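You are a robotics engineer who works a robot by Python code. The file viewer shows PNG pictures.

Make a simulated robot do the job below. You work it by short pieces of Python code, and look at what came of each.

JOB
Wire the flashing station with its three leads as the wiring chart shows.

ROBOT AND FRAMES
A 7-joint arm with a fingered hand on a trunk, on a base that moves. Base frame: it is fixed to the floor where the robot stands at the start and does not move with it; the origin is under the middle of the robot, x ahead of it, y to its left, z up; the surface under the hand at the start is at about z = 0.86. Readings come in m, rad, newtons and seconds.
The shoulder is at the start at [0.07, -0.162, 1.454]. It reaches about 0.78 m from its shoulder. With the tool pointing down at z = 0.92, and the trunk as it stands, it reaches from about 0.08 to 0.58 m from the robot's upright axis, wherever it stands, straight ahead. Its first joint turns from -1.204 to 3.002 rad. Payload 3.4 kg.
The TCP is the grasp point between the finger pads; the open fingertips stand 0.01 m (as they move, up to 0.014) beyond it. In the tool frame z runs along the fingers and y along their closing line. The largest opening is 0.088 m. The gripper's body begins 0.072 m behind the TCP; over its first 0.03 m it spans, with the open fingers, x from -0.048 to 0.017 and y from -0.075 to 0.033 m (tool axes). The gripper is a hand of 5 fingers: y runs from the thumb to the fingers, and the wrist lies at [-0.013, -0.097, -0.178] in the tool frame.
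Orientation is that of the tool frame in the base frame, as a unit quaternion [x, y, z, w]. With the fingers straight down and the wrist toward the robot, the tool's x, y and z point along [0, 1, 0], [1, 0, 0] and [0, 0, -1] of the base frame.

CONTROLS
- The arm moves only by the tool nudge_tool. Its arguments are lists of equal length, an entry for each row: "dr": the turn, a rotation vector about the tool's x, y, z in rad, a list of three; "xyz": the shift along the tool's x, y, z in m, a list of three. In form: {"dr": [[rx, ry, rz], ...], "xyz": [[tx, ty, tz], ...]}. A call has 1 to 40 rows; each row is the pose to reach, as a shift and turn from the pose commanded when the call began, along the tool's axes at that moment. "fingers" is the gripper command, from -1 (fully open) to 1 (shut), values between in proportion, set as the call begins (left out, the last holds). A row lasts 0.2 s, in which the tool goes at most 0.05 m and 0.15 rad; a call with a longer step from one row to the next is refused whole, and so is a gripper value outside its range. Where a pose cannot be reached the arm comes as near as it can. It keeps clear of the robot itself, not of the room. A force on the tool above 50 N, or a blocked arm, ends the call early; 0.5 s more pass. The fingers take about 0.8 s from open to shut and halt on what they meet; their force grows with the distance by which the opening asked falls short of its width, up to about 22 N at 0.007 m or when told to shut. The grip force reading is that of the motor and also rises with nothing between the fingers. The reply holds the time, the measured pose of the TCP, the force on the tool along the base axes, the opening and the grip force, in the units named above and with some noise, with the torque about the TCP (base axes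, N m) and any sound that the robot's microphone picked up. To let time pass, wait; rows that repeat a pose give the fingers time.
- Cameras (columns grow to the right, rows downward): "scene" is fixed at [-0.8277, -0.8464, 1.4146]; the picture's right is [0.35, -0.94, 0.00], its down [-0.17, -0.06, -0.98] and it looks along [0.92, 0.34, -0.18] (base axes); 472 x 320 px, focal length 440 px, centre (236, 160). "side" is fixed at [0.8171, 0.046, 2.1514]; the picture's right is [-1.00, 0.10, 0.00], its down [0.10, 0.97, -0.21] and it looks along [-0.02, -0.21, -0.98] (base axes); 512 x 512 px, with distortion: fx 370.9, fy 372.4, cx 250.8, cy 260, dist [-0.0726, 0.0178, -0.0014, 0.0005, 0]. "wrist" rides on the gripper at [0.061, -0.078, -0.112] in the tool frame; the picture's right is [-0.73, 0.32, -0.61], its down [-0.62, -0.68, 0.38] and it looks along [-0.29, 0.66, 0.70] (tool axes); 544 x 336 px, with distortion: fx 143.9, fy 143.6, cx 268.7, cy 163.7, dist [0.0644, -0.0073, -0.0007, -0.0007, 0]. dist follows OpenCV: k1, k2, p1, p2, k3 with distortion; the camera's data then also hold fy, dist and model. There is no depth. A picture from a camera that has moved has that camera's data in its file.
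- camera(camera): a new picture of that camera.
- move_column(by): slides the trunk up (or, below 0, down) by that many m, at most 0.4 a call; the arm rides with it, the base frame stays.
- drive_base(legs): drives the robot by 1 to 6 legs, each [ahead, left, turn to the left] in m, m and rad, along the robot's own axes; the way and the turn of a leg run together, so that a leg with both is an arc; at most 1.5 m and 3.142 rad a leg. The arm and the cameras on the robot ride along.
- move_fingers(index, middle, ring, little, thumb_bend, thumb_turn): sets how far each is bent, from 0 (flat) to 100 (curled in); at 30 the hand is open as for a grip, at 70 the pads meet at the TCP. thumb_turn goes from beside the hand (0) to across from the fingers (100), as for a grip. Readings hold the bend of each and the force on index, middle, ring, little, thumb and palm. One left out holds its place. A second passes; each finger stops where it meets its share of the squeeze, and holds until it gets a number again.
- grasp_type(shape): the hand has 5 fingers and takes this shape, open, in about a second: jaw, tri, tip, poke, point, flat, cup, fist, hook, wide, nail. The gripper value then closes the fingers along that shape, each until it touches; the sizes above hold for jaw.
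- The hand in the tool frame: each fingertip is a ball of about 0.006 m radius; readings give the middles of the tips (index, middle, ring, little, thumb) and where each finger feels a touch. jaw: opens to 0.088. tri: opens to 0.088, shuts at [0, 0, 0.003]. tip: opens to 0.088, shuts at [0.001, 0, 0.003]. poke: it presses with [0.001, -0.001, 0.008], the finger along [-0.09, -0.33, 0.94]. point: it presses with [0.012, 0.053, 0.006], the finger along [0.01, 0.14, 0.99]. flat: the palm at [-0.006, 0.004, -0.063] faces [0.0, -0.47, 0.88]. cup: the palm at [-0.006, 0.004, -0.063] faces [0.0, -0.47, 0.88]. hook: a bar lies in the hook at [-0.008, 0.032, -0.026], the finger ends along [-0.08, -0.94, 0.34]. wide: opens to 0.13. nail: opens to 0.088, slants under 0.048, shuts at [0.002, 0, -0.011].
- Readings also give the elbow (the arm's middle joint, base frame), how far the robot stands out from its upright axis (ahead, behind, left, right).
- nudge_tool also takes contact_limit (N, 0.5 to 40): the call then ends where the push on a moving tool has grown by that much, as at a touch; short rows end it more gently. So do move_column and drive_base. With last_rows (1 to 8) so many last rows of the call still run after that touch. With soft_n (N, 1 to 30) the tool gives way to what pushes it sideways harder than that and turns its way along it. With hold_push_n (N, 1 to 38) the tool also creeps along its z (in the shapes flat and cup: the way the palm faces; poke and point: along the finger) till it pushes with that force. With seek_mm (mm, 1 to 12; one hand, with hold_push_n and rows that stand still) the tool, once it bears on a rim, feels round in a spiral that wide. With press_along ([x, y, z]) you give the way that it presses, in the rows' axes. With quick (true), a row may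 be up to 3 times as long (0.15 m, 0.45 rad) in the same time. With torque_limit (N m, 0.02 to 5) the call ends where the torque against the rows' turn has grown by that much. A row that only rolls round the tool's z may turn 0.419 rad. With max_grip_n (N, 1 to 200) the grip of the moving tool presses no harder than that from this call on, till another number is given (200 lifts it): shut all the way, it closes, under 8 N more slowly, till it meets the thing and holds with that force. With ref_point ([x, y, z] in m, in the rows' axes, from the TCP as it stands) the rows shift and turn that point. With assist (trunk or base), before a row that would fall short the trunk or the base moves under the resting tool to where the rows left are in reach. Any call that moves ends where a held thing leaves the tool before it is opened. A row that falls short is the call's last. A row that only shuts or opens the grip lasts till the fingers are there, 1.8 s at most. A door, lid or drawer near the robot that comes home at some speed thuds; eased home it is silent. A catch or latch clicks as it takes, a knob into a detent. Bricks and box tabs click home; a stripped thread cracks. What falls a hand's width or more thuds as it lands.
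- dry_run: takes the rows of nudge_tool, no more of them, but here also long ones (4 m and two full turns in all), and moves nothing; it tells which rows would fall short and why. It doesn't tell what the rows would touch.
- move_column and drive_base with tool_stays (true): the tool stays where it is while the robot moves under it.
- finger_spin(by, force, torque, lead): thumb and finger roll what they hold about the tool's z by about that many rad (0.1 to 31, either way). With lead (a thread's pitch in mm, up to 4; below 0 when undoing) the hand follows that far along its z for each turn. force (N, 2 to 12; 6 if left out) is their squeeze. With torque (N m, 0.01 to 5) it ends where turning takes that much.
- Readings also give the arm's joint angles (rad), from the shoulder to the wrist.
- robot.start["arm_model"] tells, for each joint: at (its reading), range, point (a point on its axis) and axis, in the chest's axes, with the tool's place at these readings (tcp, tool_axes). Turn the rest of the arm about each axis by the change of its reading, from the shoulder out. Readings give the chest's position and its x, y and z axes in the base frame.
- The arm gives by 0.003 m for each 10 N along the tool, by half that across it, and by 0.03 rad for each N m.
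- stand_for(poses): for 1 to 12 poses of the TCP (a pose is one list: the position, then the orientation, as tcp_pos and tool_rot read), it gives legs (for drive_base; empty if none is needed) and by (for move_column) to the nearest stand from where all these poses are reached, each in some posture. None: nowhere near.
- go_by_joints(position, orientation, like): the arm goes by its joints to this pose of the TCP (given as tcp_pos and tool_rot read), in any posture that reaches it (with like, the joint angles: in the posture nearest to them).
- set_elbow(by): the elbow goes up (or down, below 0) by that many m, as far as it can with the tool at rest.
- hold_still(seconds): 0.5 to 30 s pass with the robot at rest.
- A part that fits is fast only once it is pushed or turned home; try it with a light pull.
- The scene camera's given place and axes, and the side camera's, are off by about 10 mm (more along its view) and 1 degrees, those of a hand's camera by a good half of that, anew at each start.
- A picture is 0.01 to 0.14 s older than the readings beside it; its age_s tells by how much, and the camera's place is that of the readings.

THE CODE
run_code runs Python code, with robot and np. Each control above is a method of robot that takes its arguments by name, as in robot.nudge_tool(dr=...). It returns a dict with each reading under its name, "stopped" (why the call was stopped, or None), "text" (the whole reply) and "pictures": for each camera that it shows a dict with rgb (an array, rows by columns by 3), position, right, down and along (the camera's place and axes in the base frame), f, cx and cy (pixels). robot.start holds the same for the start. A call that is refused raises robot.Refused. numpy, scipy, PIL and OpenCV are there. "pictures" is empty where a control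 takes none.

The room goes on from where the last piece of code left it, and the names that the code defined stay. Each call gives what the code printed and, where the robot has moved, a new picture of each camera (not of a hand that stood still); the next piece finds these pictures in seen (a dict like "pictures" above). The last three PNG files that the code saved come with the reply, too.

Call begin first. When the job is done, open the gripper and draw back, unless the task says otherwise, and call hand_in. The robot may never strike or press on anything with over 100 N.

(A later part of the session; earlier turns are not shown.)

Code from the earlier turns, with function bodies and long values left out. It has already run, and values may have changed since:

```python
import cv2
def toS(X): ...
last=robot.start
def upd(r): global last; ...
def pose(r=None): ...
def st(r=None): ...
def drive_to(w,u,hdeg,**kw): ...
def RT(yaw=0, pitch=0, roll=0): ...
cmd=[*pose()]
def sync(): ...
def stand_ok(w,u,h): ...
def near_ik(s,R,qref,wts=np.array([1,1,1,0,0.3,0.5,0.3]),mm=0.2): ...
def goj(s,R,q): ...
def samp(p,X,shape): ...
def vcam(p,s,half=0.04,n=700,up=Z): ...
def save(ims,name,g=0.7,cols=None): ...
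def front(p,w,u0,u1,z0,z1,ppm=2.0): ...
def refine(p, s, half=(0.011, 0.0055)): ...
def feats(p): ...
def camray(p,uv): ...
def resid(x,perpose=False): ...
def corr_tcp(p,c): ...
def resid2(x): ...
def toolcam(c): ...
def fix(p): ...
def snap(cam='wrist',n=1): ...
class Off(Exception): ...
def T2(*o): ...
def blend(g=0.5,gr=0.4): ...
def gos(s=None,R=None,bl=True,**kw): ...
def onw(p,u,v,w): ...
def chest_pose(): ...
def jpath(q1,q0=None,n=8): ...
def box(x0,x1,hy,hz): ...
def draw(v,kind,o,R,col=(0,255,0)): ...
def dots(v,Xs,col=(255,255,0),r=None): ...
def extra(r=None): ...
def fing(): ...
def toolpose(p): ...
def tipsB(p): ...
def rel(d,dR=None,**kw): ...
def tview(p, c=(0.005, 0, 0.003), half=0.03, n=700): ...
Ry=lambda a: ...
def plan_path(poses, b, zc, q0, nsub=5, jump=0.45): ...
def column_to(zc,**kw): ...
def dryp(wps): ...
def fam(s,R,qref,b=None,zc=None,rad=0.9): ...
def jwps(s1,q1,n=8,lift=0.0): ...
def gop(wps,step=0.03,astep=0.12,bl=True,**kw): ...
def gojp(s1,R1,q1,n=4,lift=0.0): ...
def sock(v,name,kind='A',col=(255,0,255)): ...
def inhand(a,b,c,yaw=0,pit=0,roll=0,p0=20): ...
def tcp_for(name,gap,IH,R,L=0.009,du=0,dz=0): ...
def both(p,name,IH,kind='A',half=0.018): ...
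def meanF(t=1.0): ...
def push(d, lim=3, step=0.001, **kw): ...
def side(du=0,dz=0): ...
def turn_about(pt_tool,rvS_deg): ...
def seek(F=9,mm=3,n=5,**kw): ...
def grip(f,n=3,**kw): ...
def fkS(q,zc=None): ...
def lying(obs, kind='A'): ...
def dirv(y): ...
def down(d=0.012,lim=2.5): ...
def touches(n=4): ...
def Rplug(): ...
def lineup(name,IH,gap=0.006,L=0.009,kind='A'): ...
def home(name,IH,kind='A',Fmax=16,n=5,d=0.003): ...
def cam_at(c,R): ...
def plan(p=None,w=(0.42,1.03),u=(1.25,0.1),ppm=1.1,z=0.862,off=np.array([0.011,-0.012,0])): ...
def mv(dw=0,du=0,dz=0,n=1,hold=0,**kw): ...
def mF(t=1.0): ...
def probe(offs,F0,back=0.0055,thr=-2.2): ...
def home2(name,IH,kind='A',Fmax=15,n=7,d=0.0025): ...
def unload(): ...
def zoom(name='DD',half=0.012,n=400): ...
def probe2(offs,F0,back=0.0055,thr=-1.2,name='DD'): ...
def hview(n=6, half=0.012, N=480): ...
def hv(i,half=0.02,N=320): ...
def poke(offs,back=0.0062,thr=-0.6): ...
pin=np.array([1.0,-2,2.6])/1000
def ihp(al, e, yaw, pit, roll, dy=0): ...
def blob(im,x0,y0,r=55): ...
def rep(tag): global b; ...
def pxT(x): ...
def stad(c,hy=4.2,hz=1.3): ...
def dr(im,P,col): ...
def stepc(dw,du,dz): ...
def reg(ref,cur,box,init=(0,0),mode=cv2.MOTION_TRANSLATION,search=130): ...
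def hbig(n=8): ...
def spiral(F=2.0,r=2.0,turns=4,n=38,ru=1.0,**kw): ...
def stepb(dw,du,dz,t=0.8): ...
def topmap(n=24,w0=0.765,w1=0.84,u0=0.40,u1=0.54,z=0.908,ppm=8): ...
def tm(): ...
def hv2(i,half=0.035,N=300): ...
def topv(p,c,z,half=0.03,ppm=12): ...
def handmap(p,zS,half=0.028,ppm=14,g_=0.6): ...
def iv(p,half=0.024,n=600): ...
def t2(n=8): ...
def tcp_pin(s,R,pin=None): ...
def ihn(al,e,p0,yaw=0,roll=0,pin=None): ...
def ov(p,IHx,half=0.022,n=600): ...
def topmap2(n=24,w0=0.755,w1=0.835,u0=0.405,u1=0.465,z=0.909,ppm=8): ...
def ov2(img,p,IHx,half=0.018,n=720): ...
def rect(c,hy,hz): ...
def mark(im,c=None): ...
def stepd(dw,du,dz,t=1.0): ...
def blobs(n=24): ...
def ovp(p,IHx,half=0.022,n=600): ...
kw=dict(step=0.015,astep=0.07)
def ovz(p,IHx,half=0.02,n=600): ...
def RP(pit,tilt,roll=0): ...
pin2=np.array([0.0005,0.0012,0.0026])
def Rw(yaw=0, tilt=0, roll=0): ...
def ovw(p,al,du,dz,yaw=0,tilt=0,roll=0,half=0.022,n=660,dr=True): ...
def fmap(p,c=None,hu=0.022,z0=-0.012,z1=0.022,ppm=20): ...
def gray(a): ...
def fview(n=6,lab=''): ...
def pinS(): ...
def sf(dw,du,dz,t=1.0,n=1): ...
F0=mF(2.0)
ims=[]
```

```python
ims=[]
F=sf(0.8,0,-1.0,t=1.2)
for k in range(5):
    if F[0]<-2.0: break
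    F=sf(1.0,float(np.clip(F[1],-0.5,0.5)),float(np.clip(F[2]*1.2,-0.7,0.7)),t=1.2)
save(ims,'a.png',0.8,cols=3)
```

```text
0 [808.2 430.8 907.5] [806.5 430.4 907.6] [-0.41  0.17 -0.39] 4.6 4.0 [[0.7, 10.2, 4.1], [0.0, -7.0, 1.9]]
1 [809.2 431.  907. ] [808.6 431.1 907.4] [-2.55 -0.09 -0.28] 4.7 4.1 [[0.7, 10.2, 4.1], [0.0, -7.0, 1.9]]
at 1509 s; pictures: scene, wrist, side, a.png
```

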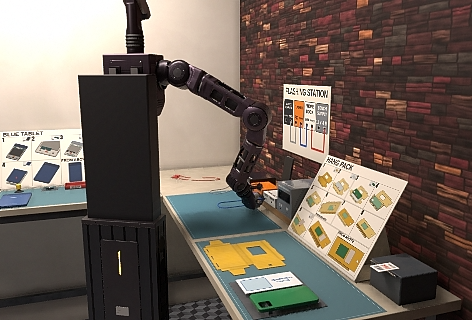

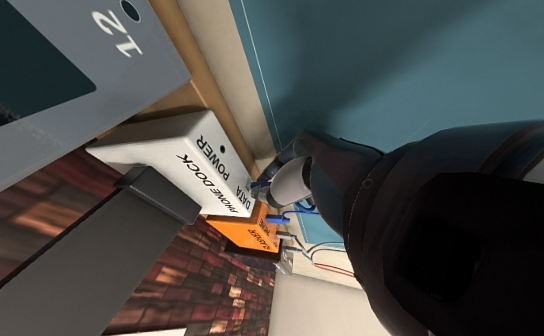

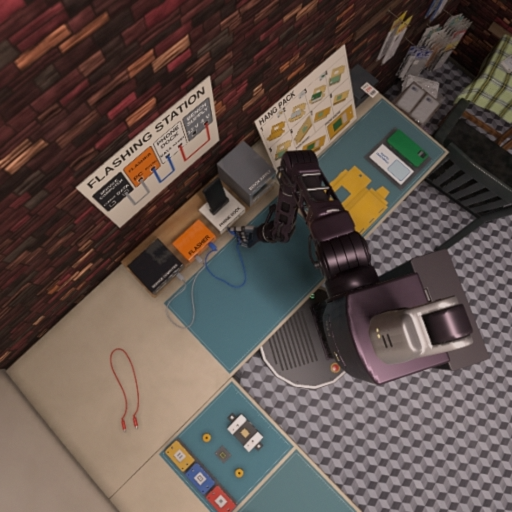

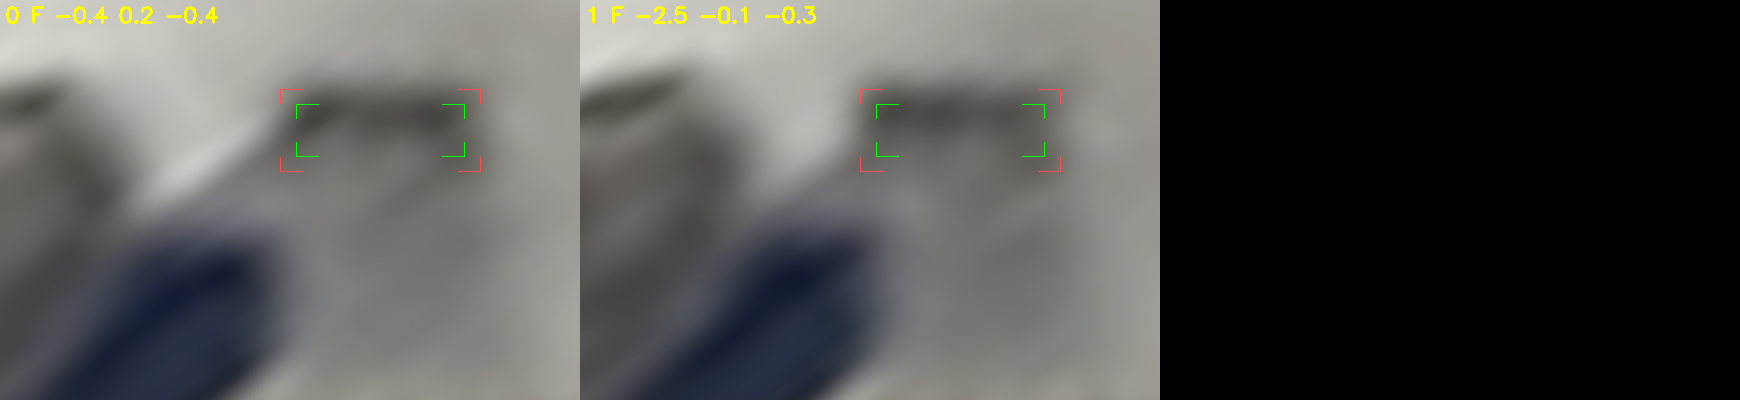

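```python
ims=[]
for d in ((-0.5,0.8,0),(0,0.8,0),(0,0.8,0),(0,-1.6,0),(0,-1.6,0),(0,-0.8,0)):
    F=sf(*d,t=1.5)
save(ims,'a.png',0.8,cols=3)
```

```text
0 [808.7 431.8 907. ] [808.1 431.3 907.4] [-1.21 -0.09 -0.42] 4.7 4.2 [[0.7, 10.2, 4.1], [0.0, -7.0, 1.9]]
1 [808.7 432.6 907. ] [808.1 431.3 907.4] [-0.9  -0.03 -0.12] 4.6 4.2 [[0.7, 10.2, 4.1], [0.0, -7.0, 1.9]]
2 [808.7 433.4 907. ] [807.7 432.8 907.8] [-0.34 -0.14 -0.28] 4.5 4.3 [[0.7, 10.2, 4.1], [0.0, -7.0, 1.9]]
3 [808.7 431.8 907. ] [807.7 431.3 907.7] [-1.01 -0.14 -0.51] 4.7 3.9 [[0.7, 10.2, 4.1], [0.0, -7.0, 1.9]]
4 [808.7 430.2 907. ] [807.8 430.9 908.3] [-0.39  0.42 -0.39] 4.7 3.8 [[0.7, 10.2, 4.1], [0.0, -7.0, 1.9]]
5 [808.7 429.4 907. ] [807.8 429.3 908.3] [-0.81  0.37 -0.43] 4.6 4.0 [[0.7, 10.2, 4.1], [-1.2, -6.3, 2.4]]
at 1521 s; pictures: scene, wrist, side, a.png
```

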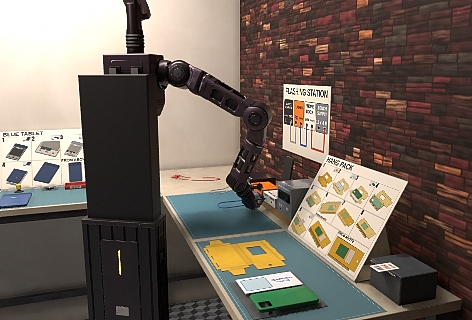

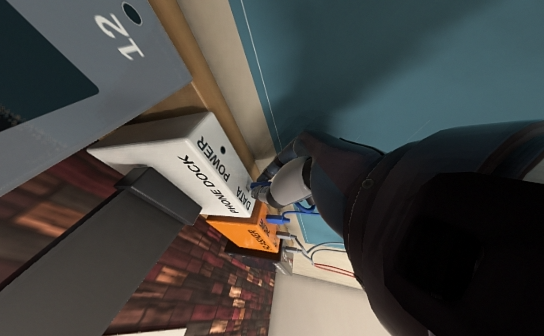

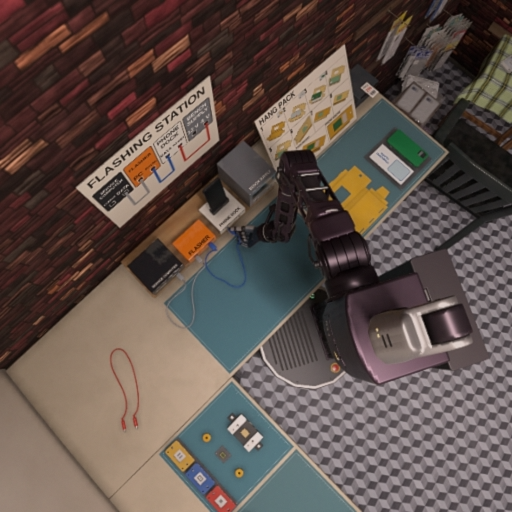

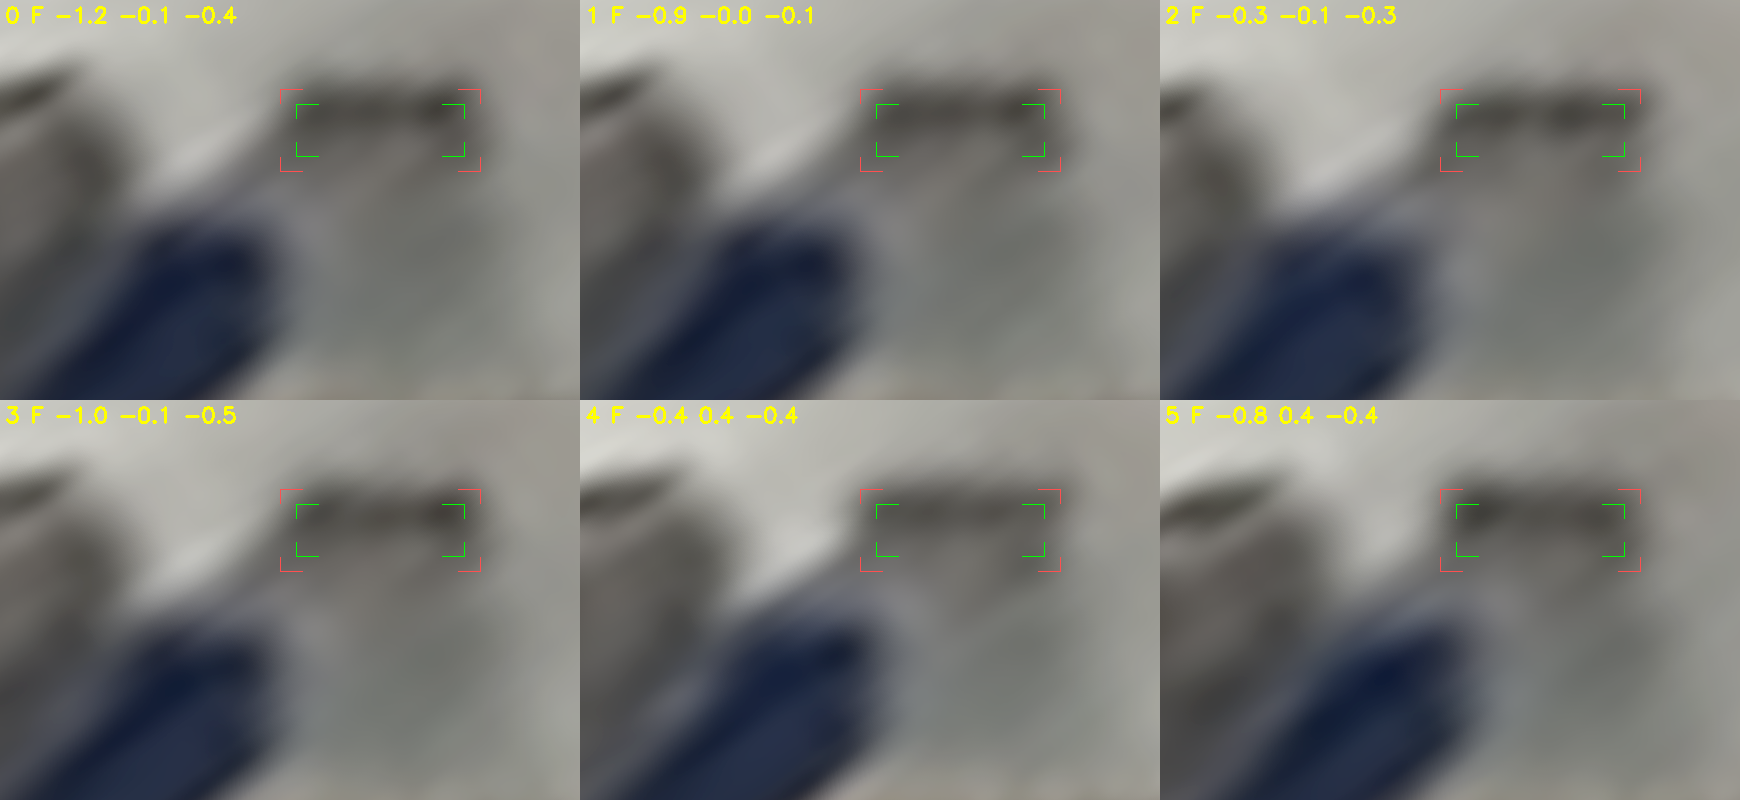

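```python
ims=[]
F=sf(0.4,2.2,-0.7,t=1.5)
save([topmap2(24,0.755,0.835,0.41,0.47,0.909,8)],'b.png',1.0)
p=snap('wrist',10); save([ovw(p,0,0,0,dr=False),ovw(p,10,0,0)],'a.png',0.7); t2(4)
```

```text
0 [809.1 431.6 906.3] [807.5 430.4 906.7] [-1.12  0.05 -0.03] 4.6 4.2 [[0.7, 10.2, 4.1], [-1.2, -6.3, 2.4]]
shot 235
touch [[0.2, 5.9, 3.1], [-0.1, -2.1, 2.2]] centres [[0.7, 10.2, 4.1], [-1.2, -6.3, 2.4]] [4.6, 0.0, 0.0, 0.1, 4.2, 0.0]
at 1525 s; pictures: scene, wrist, side, b.png, a.png
```

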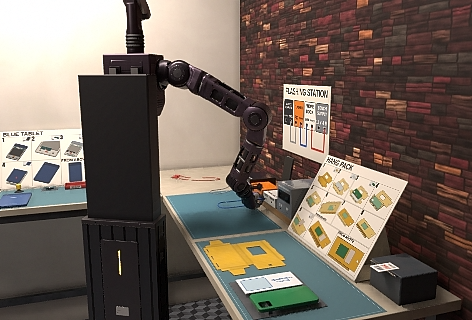

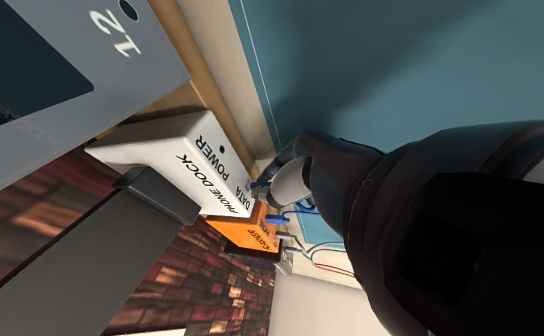

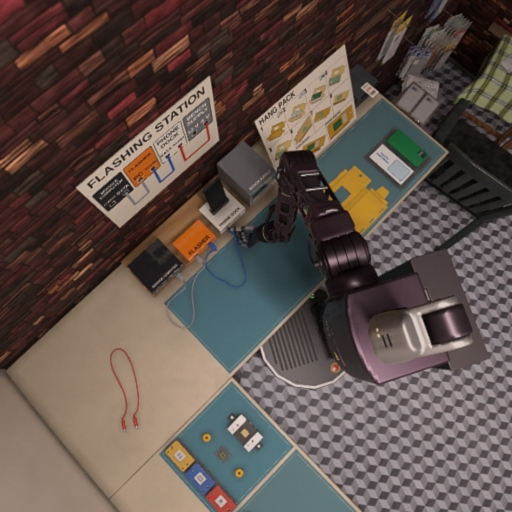

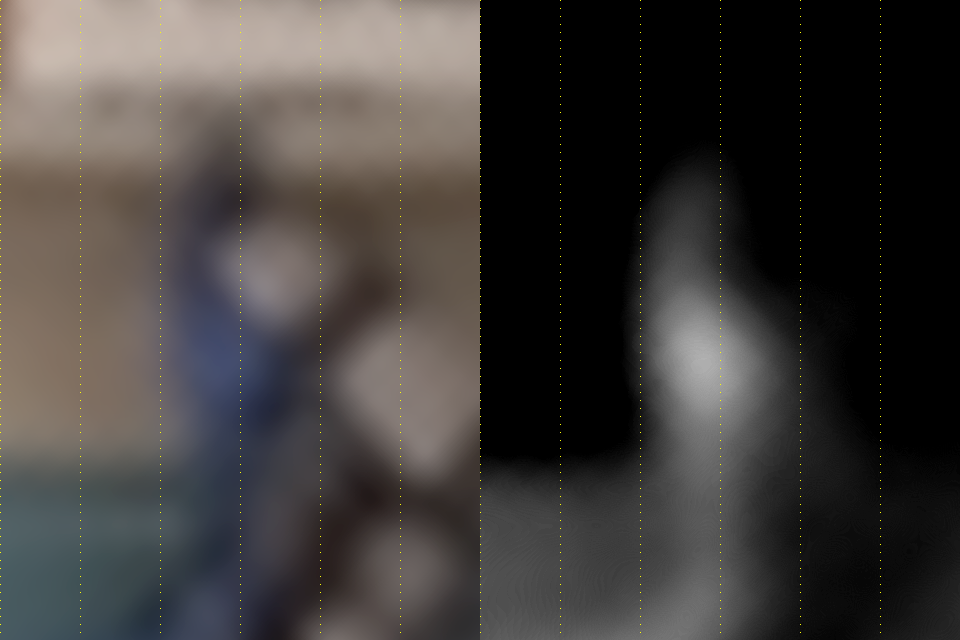

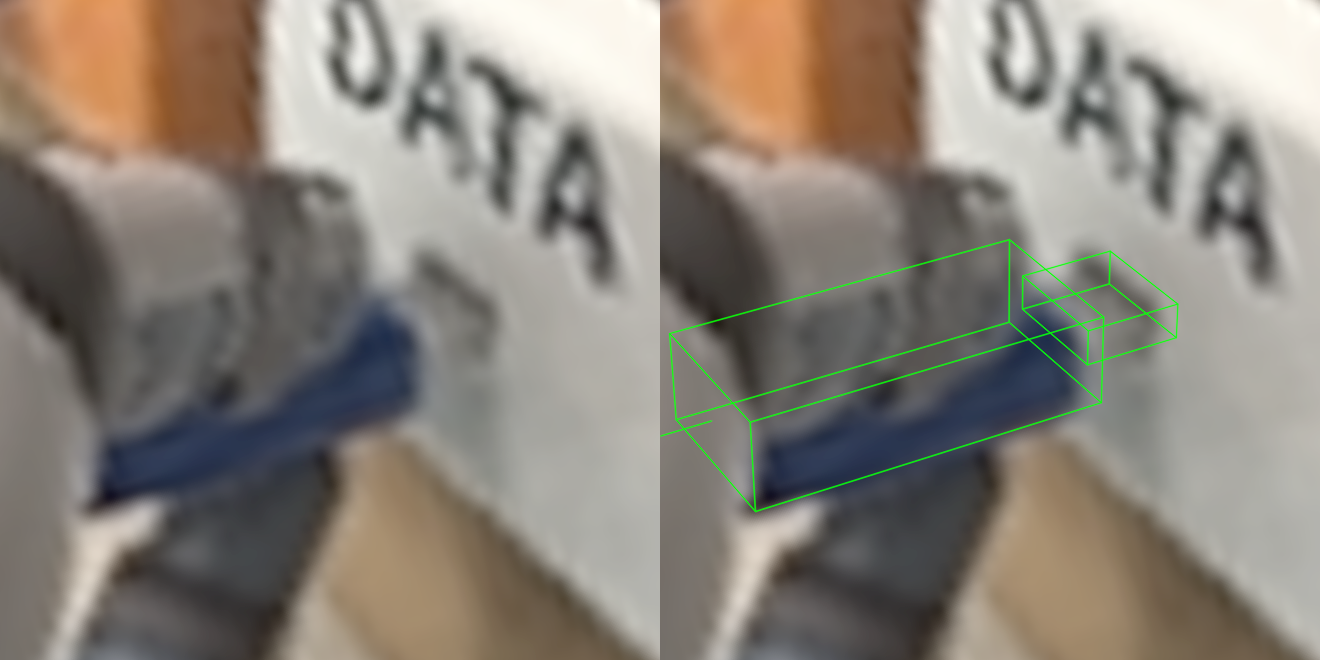

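```python
def sp(dw,du,dz,t=0.5,**kw):
    mv(dw/1000,du/1000,dz/1000,n=1,**kw); F=mF(t)-F0
    print(len(ims),(toS(cmd[0]+cmd[1]@pin2)*1000).round(1),pinS().round(1),F.round(1),last['finger forces'][0],last['finger forces'][4],(np.array(last['fingertips'])[[0,4]]*1000).round(1).tolist(),extra())
    im=hview(3,half=0.02,N=500)[60:440].copy(); cv2.putText(im,'%d F %.1f %.1f %.1f'%(len(ims),*F),(5,22),0,0.7,(255,255,0),2); ims.append(im); return F
P0=p; cfix=pin2+np.array([0.003,0,0.005]); ims=[]
F=sp(0,0,0,max_grip_n=13)
for k in range(5):
    F=sp(1.3,float(np.clip(F[1]*0.5,-0.6,0.6)),float(np.clip(F[2]*0.5,-0.6,0.6)))
    if F[0]<-9 or abs(F[1])>2 or abs(F[2])>2: break
save(ims,'a.png',0.8,cols=3)
```

```text
0 [809.1 431.6 906.3] [807.5 430.4 906.7] [-0.9  0.1 -0.4] 4.5 4.2 [[0.7, 10.2, 4.1], [-1.2, -6.3, 2.4]] []
1 [810.4 431.6 906.1] [808.6 431.4 907.1] [-2.8 -0.6 -0.3] 4.6 4.4 [[0.7, 10.2, 4.1], [-1.2, -6.3, 2.4]] []
2 [811.7 431.3 906. ] [808.3 432.7 906.5] [-3.5  0.  -0.1] 3.3 3.4 [[1.4, 10.0, 2.7], [-1.2, -6.3, 2.4]] []
3 [813.  431.3 905.9] [808.8 432.3 906.1] [-3.2  0.4  0.3] 2.7 3.1 [[-0.5, 9.8, 3.2], [-0.6, -6.3, 2.5]] []
4 [814.3 431.5 906. ] [811.6 430.6 905.7] [-4.1  0.1 -0.5] 3.6 3.5 [[1.4, 10.7, 4.2], [-1.7, -6.1, 2.6]] []
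5 [815.6 431.5 905.8] [814.  430.4 905.1] [-1.8  0.4  0.3] 3.3 3.6 [[0.5, 9.5, 4.3], [-0.9, -7.6, 2.9]] []
at 1531 s; pictures: scene, wrist, side, a.png
```

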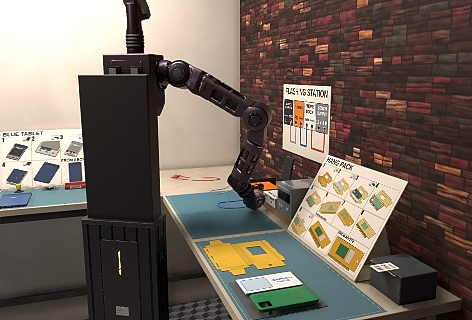

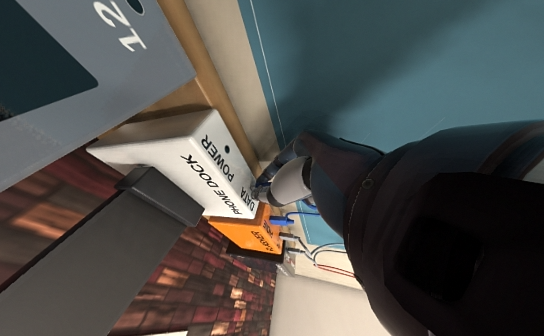

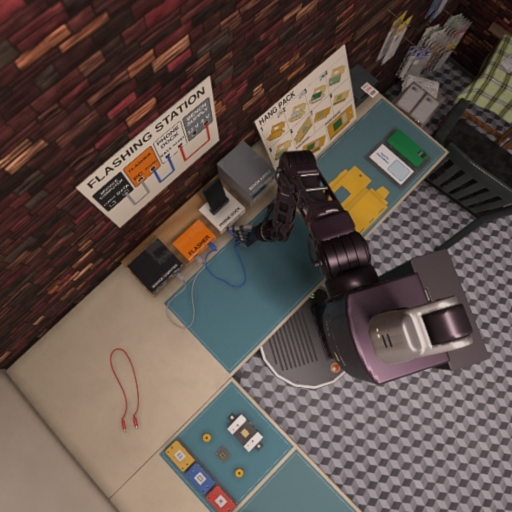

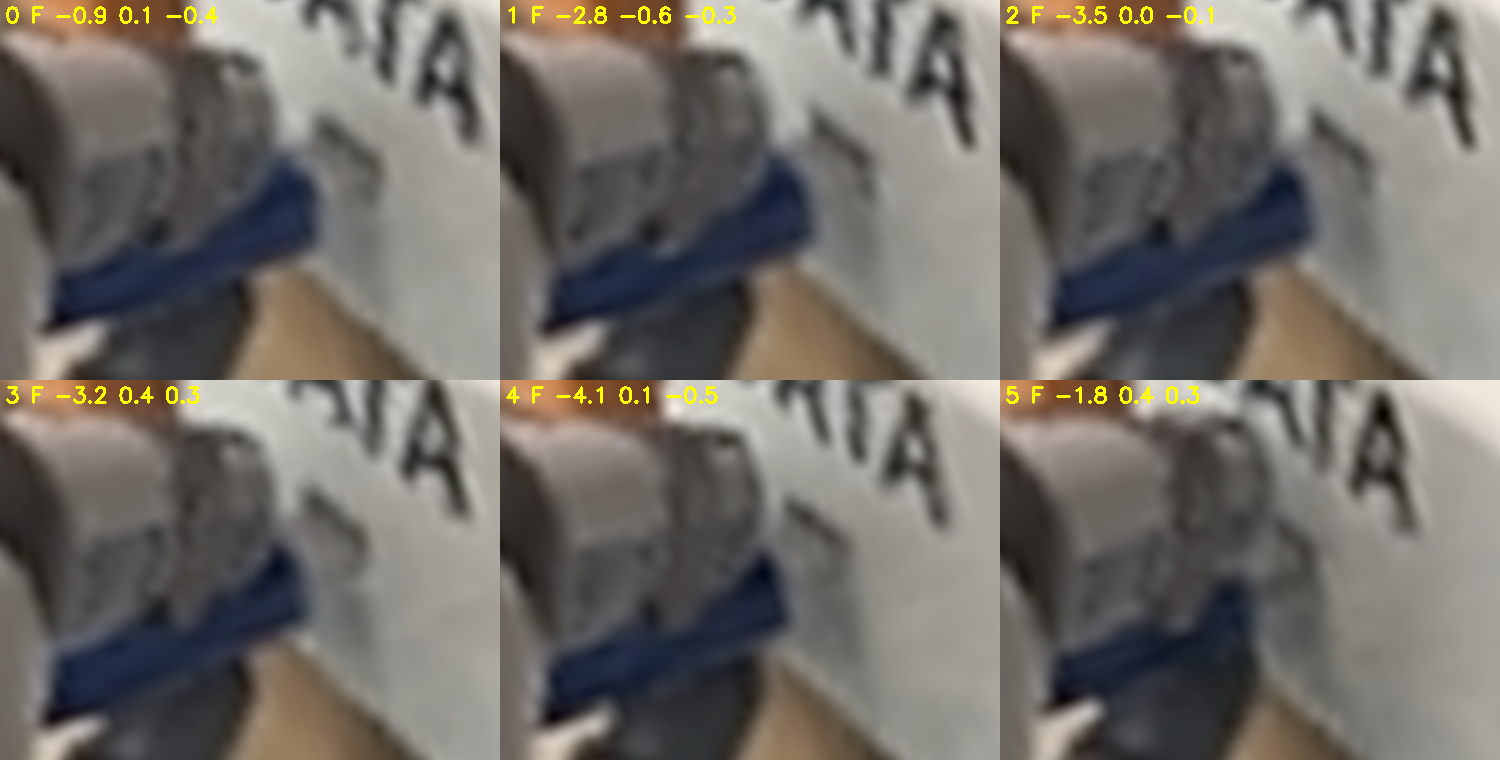

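```python
ims=[]
r=upd(robot.nudge_tool(dr=[[0,0,0]]*5,xyz=[[0,0,0]]*5,fingers=1.0,max_grip_n=14,soft_n=1)); print(r['stopped'],extra())
print(toS(cmd[0])*1000,toS(pose()[0])*1000)
F=mF(0.5)-F0; print(F.round(1)); fing()
ims.append(hview(4,half=0.02,N=500)[60:440].copy()); ims.append(cv2.resize(fview(4),(551,380)))
save(ims,'a.png',0.8)
```

```text
None []
[813.3074 430.4284 907.1447] [812.0523 429.409  906.5   ]
[-0.8 -0.3  0.5]
tips [[0.0013, 0.0082, 0.0037], [-0.0074, -0.002, -0.0493], [-0.0025, -0.0055, 0.0017]] ff [14.4, 0.0, 0.1, 0.0, 14.5, 0.0] bend [67.0, 100.0, 100.0, 100.0, 70.0, 100.0] {'touch': [[0.0004, 0.0053, 0.0037], None, None, None, [-0.0012, -0.0034, 0.0037]]} []
at 1533 s; pictures: scene, wrist, side, a.png
```

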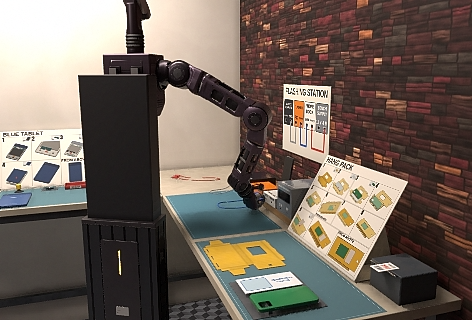

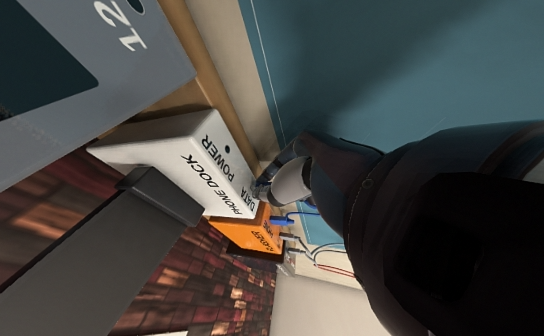

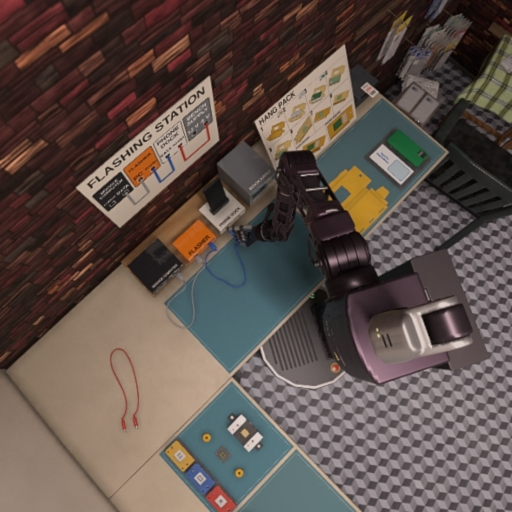

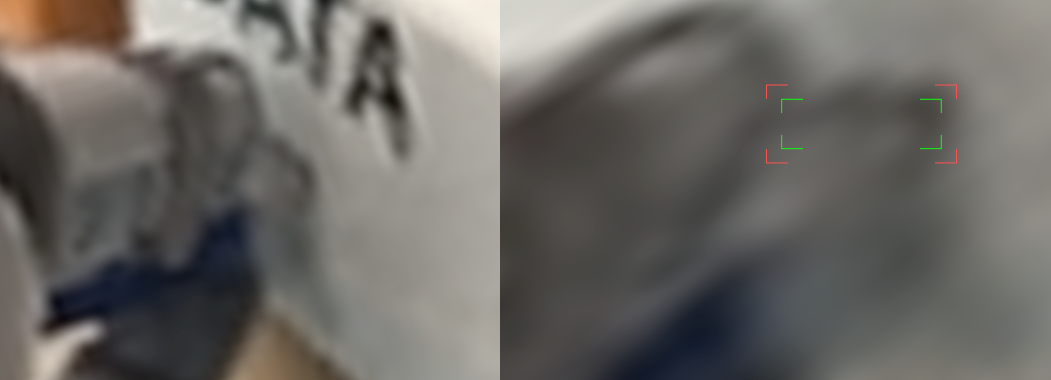

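```python
ims=[]
for k in range(5):
    F=sp(1.3,float(np.clip(F[1]*0.3,-0.5,0.5)),float(np.clip(F[2]*0.3,-0.5,0.5)))
    if F[0]<-11 or abs(F[1])>3 or abs(F[2])>3: break
print(last['touch'])
save(ims,'a.png',0.8,cols=3)
```

```text
0 [816.9 431.4 905.9] [815.8 430.  906. ] [-2.6  0.   0.6] 14.1 15.0 [[1.3, 8.2, 3.7], [-2.9, -5.9, 1.8]] []
1 [818.2 431.4 906.1] [816.2 431.5 904.2] [-3.7 -0.4  0.1] 14.1 15.2 [[1.3, 8.2, 3.7], [-2.9, -5.9, 1.8]] []
2 [819.5 431.3 906.1] [816.6 431.4 904.3] [-4.7 -0.2 -0.2] 14.3 15.0 [[1.3, 8.2, 3.7], [-3.9, -5.3, 1.7]] []
3 [820.8 431.2 906.1] [816.3 429.8 904.4] [-5.8  0.  -0.9] 14.1 14.9 [[1.3, 8.2, 3.7], [-3.9, -5.3, 1.7]] []
4 [822.1 431.2 905.8] [817.6 430.  904.1] [-8. -0.  1.] 13.3 16.0 [[1.3, 8.2, 3.7], [-4.7, -5.2, 1.9]] []
[[-0.0004, 0.0047, 0.003], None, None, None, [-0.0026, -0.0016, 0.0026]]
at 1538 s; pictures: scene, wrist, side, a.png
```

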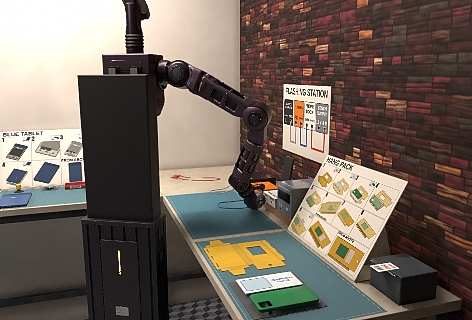

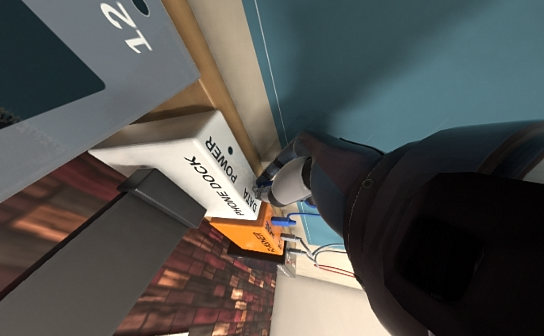

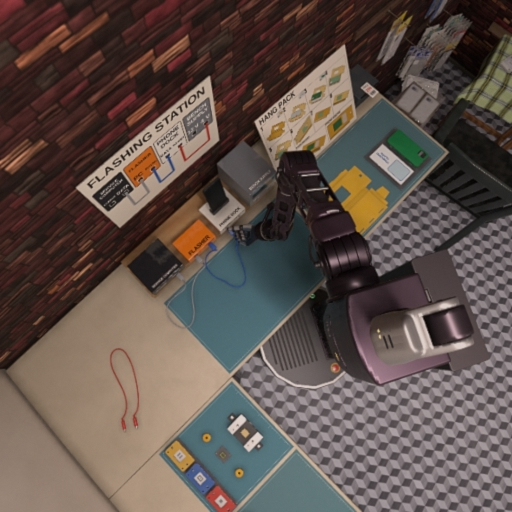

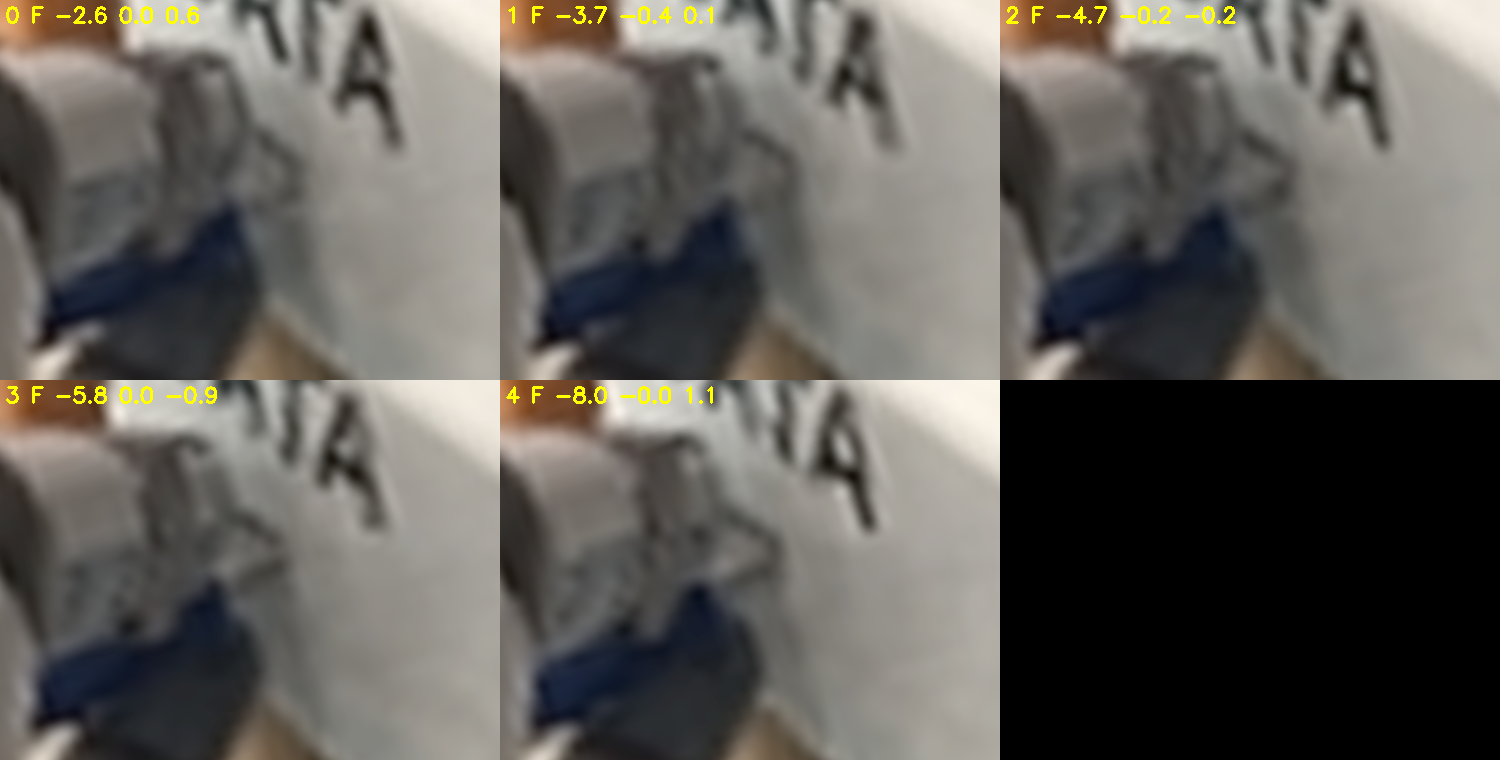

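```python
ims=[]
F=sp(-4,0,0); F=sp(-2,0,0); F=sp(-2,0,0); F=sp(-2,0,0);F=sp(-3,0,0); F=sp(-8,0,0)
save(ims,'a.png',0.8,cols=3)
```

```text
0 [818.1 431.2 905.8] [816.1 430.6 904.5] [-3.8 -0.9  1.3] 13.5 15.6 [[1.3, 8.2, 3.7], [-3.3, -5.7, 1.6]] []
1 [816.1 431.3 905.8] [816.8 430.7 905.1] [-0.2 -0.4  0.8] 14.2 14.8 [[1.3, 8.2, 3.7], [-4.4, -5.8, 1.9]] []
2 [814.1 431.3 905.8] [814.8 431.4 903.5] [-0.1 -0.5  1.3] 14.1 15.0 [[1.3, 8.2, 3.7], [-4.4, -5.8, 1.9]] []
3 [812.1 431.3 905.8] [812.  432.6 903.3] [ 0.3  0.1 -0.1] 14.4 14.4 [[1.3, 8.2, 3.7], [-4.5, -4.3, 2.6]] []
4 [809.1 431.3 905.8] [809.  432.1 904.6] [-0.1 -0.2  0.2] 14.5 14.3 [[1.3, 8.2, 3.7], [-4.5, -4.3, 2.6]] []
5 [801.1 431.4 905.8] [801.  431.8 906.2] [0.5 0.3 0.5] 14.5 14.3 [[1.3, 8.2, 3.7], [-4.5, -4.3, 2.6]] []
at 1554 s; pictures: scene, wrist, side, a.png
```

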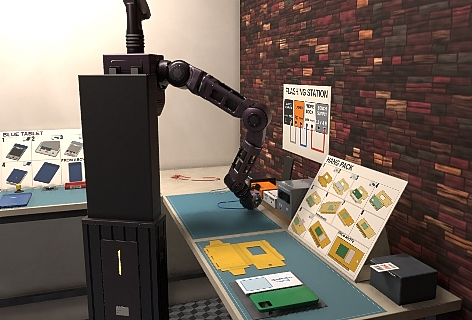

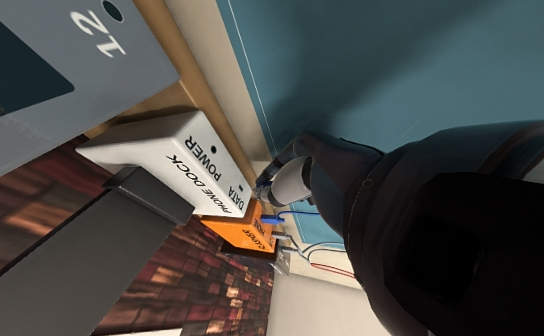

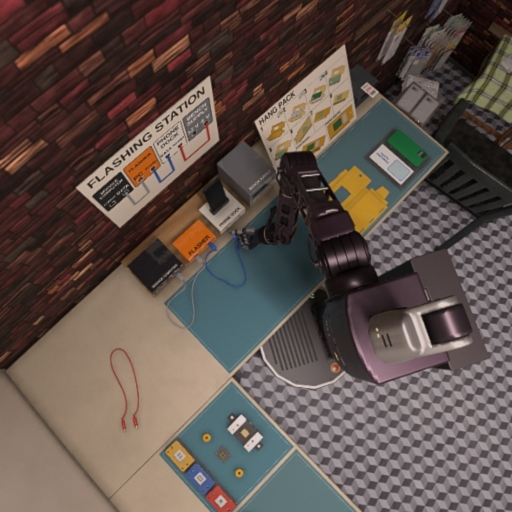

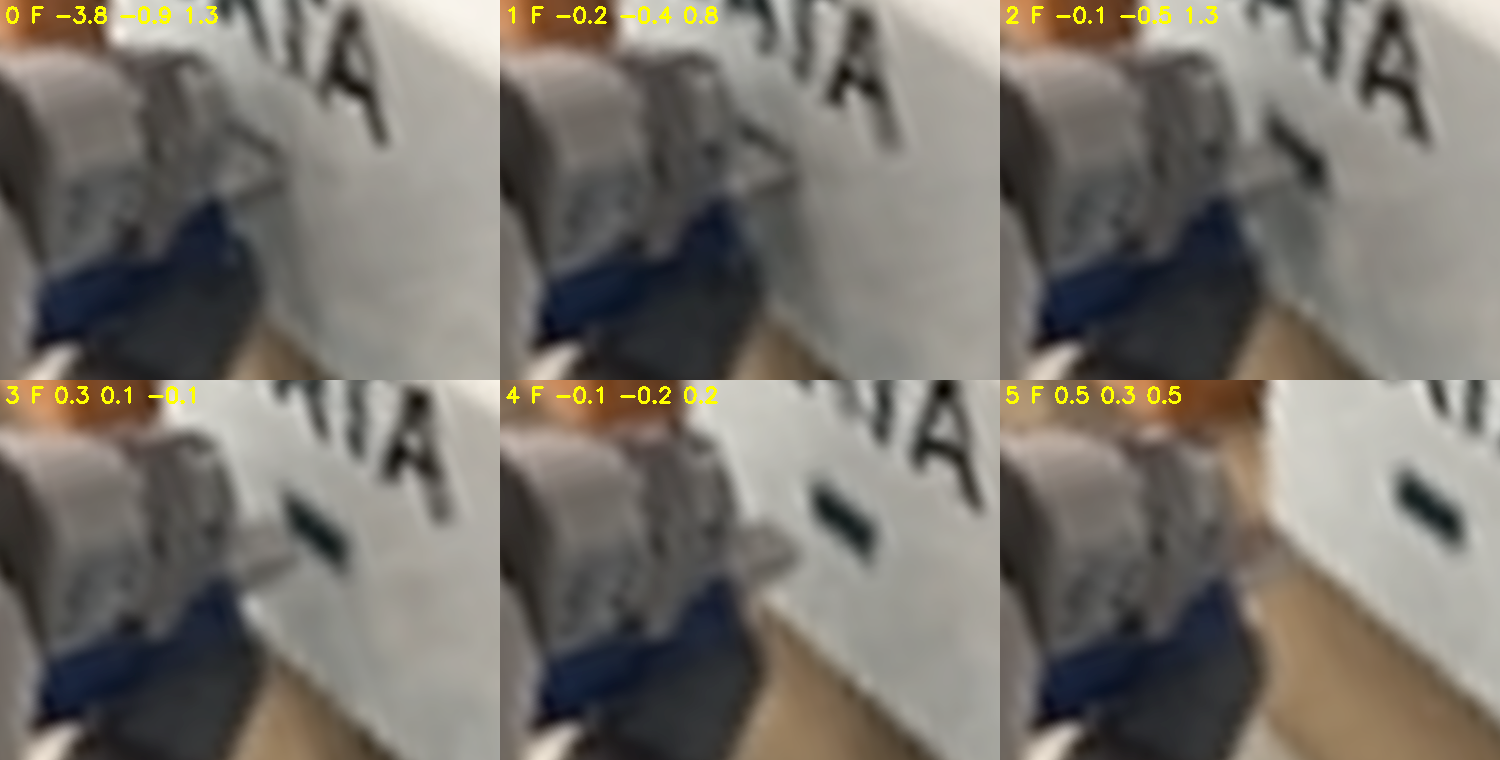

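```python
gos([0.765,0.47,0.945],RT(-0.7,36,90),**kw)
print([ (j['range']) for j in robot.start['arm_model']['joints']] if isinstance(robot.start['arm_model'],dict) and 'joints' in robot.start['arm_model'] else robot.start['arm_model'])
for b in ((0.30,0.421,60),(0.27,0.52,90)):
  for yaw in (-45,-20,0,25):
    for pit in (0,22):
        try:
            q,m=fam([0.70,0.44,0.87],RT(yaw,pit,0),np.array([-0.06,1.22,-1.63,1.54,1.09,-0.71,-2.06]),b=b,zc=1.40)
            print(b,yaw,pit,None if q is None else q.round(2),round(m,2))
        except Exception as e: print(e)
```

```text
t 1559.6 stop None S [0.7625 0.4708 0.9462] F [-0.5  0.3  0.6] open 0.0014 grip 14.0 q [-0.13  1.25 -1.33  1.78 -1.1  -0.98 -0.67]
{'at': [-0.75259, 1.03463, 0.87232, 1.74201, 1.36642, -1.04912, -0.2796], 'range': [[-1.15192, 2.96706], [-0.40143, 2.56563], [-2.56563, 2.56563], [0.03491, 2.51327], [-2.86234, 2.86234], [-1.41372, 1.41372], [-3.00197, 3.00197]], 'point': [[0.0706, -0.0913, 0.0002], [0.0706, -0.1579, 0.0004], [0.0382, -0.2376, -0.034], [-0.0111, -0.4349, -0.1129], [0.0642, -0.4809, -0.1144], [0.2356, -0.5233, -0.0959], [0.2686, -0.5235, -0.1399]], 'axis': [[0.0, -1.0, 0.0026], [-0.7296, 0.0018, 0.6839], [-0.3494, -0.8606, -0.3705], [-0.1807, -0.3261, 0.9279], [0.9655, -0.2388, 0.1041], [-0.2204, -0.9618, -0.1622], [0.6016, -0.0031, -0.7988]], 'slides': [False, False, False, False, False, False, False], 'tcp': [0.3324, -0.5114, -0.2738], 'tool_axes': [[-0.0001, 1.0, -0.0039], [1.0, 0.0001, -0.0003], [-0.0003, -0.0039, -1.0]]}
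(0.3, 0.421, 60) -45 0 [ 0.81  1.05 -1.88  1.43  1.72 -1.09 -2.61] 0.33
(0.3, 0.421, 60) -45 22 [ 0.78  0.91 -1.84  1.42  1.46 -1.32 -2.14] 0.09
(0.3, 0.421, 60) -20 0 [ 0.79  1.02 -1.86  1.53  1.41 -1.22 -2.7 ] 0.2
(0.3, 0.421, 60) -20 22 [ 0.8   0.88 -1.95  1.58  1.16 -1.39 -2.2 ] 0.03
(0.3, 0.421, 60) 0 0 [ 0.75  1.   -1.84  1.63  1.15 -1.32 -2.8 ] 0.1
(0.3, 0.421, 60) 0 22 [ 0.82  0.86 -2.08  1.7   0.92 -1.43 -2.25] -0.02
(0.3, 0.421, 60) 25 0 [ 0.79  0.98 -1.98  1.75  0.87 -1.37 -2.91] 0.05
(0.3, 0.421, 60) 25 22 [ 0.81  0.86 -2.21  1.81  0.58 -1.49 -2.36] -0.08
(0.27, 0.52, 90) -45 0 [ 0.22  1.3  -2.15  1.3  -0.15  0.51 -0.57] 0.42
(0.27, 0.52, 90) -45 22 [-0.26  1.3  -1.33  1.44  1.69 -0.69 -2.36] 0.64
(0.27, 0.52, 90) -20 0 [-0.52  1.34 -1.11  1.47  1.67 -0.56 -2.97] 0.03
(0.27, 0.52, 90) -20 22 [-0.05  1.28 -1.62  1.61  1.07 -0.74 -2.04] 0.67
(0.27, 0.52, 90) 0 0 [ 0.23  1.33 -2.04  1.59  1.15 -0.45 -2.56] 0.44
(0.27, 0.52, 90) 0 22 [ 0.09  1.23 -1.87  1.7   0.67 -0.87 -1.86] 0.54
(0.27, 0.52, 90) 25 0 [-0.03  1.31 -1.77  1.7   0.58 -0.73 -2.43] 0.57
(0.27, 0.52, 90) 25 22 [ 0.22  1.11 -2.22  1.73  0.3  -1.08 -1.71] 0.34
at 1560 s; pictures: scene, wrist, side
```

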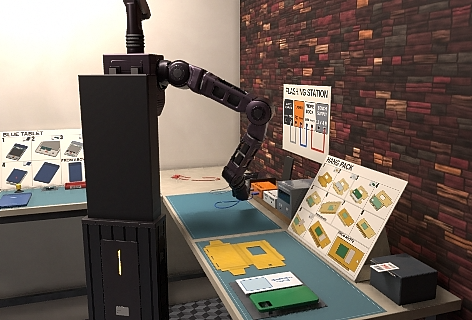

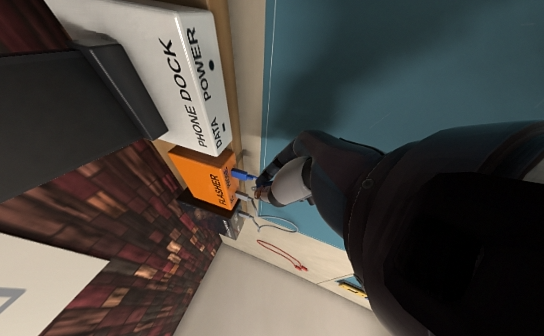

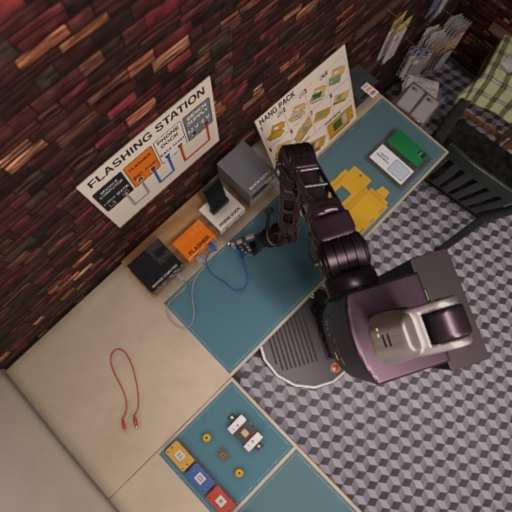

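```python
gos([0.76,0.50,0.96],RT(-0.7,36,64),**kw)
drive_to(0.27,0.52,90,tool_stays=True); sync(); st()
gos([0.76,0.50,0.965],RT(-0.7,36,35),**kw)
gos([0.725,0.45,0.93],RT(3,34,5),**kw)
gos([0.715,0.435,0.90],RT(3,34,0),**kw)
fing()
p=snap('wrist',8)
save([ovp(p,None),ovp(p,ihn(2.5,0,56,yaw=-8,pin=pin))],'a.png',0.6)
```

```text
t 1566.5 stop None S [0.7592 0.4998 0.9599] F [-0.5  0.  -0.1] open 0.0014 grip 13.8 q [ 0.09  1.31 -1.32  2.08 -0.26 -1.03 -1.52]
base [ 0.27   0.518 90.464] None
t 1573.5 stop None S [0.7601 0.5026 0.9586] F [-0.1 -0.1 -0.5] open 0.0014 grip 13.7 q [-0.49  1.36 -1.6   1.8  -0.78 -1.26 -0.33]
t 1575.4 stop None S [0.759  0.4986 0.9666] F [ 0.3 -0.1  0.5] open 0.0015 grip 14.0 q [-0.35  1.53 -1.54  2.02 -0.18 -0.99 -0.96]
t 1577.6 stop None S [0.7254 0.4505 0.9302] F [-0.3  0.4 -0.4] open 0.0015 grip 14.0 q [-0.23  1.35 -1.52  1.92  0.44 -1.15 -1.65]
t 1579.3 stop None S [0.7161 0.4371 0.8995] F [1.  0.1 1.1] open 0.0015 grip 13.4 q [-0.21  1.22 -1.52  1.78  0.52 -1.18 -1.74]
tips [[0.0004, 0.0069, 0.0025], [-0.0074, -0.002, -0.0493], [-0.0048, -0.0053, 0.002]] ff [14.2, 0.0, 0.1, 0.0, 14.2, 0.0] bend [68.0, 100.0, 100.0, 100.0, 70.0, 100.0] {'touch': [[-0.0004, 0.005, 0.0034], None, None, None, [-0.005, -0.0027, 0.0019]]} []
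shot 236
at 1584 s; pictures: scene, wrist, side, a.png
```

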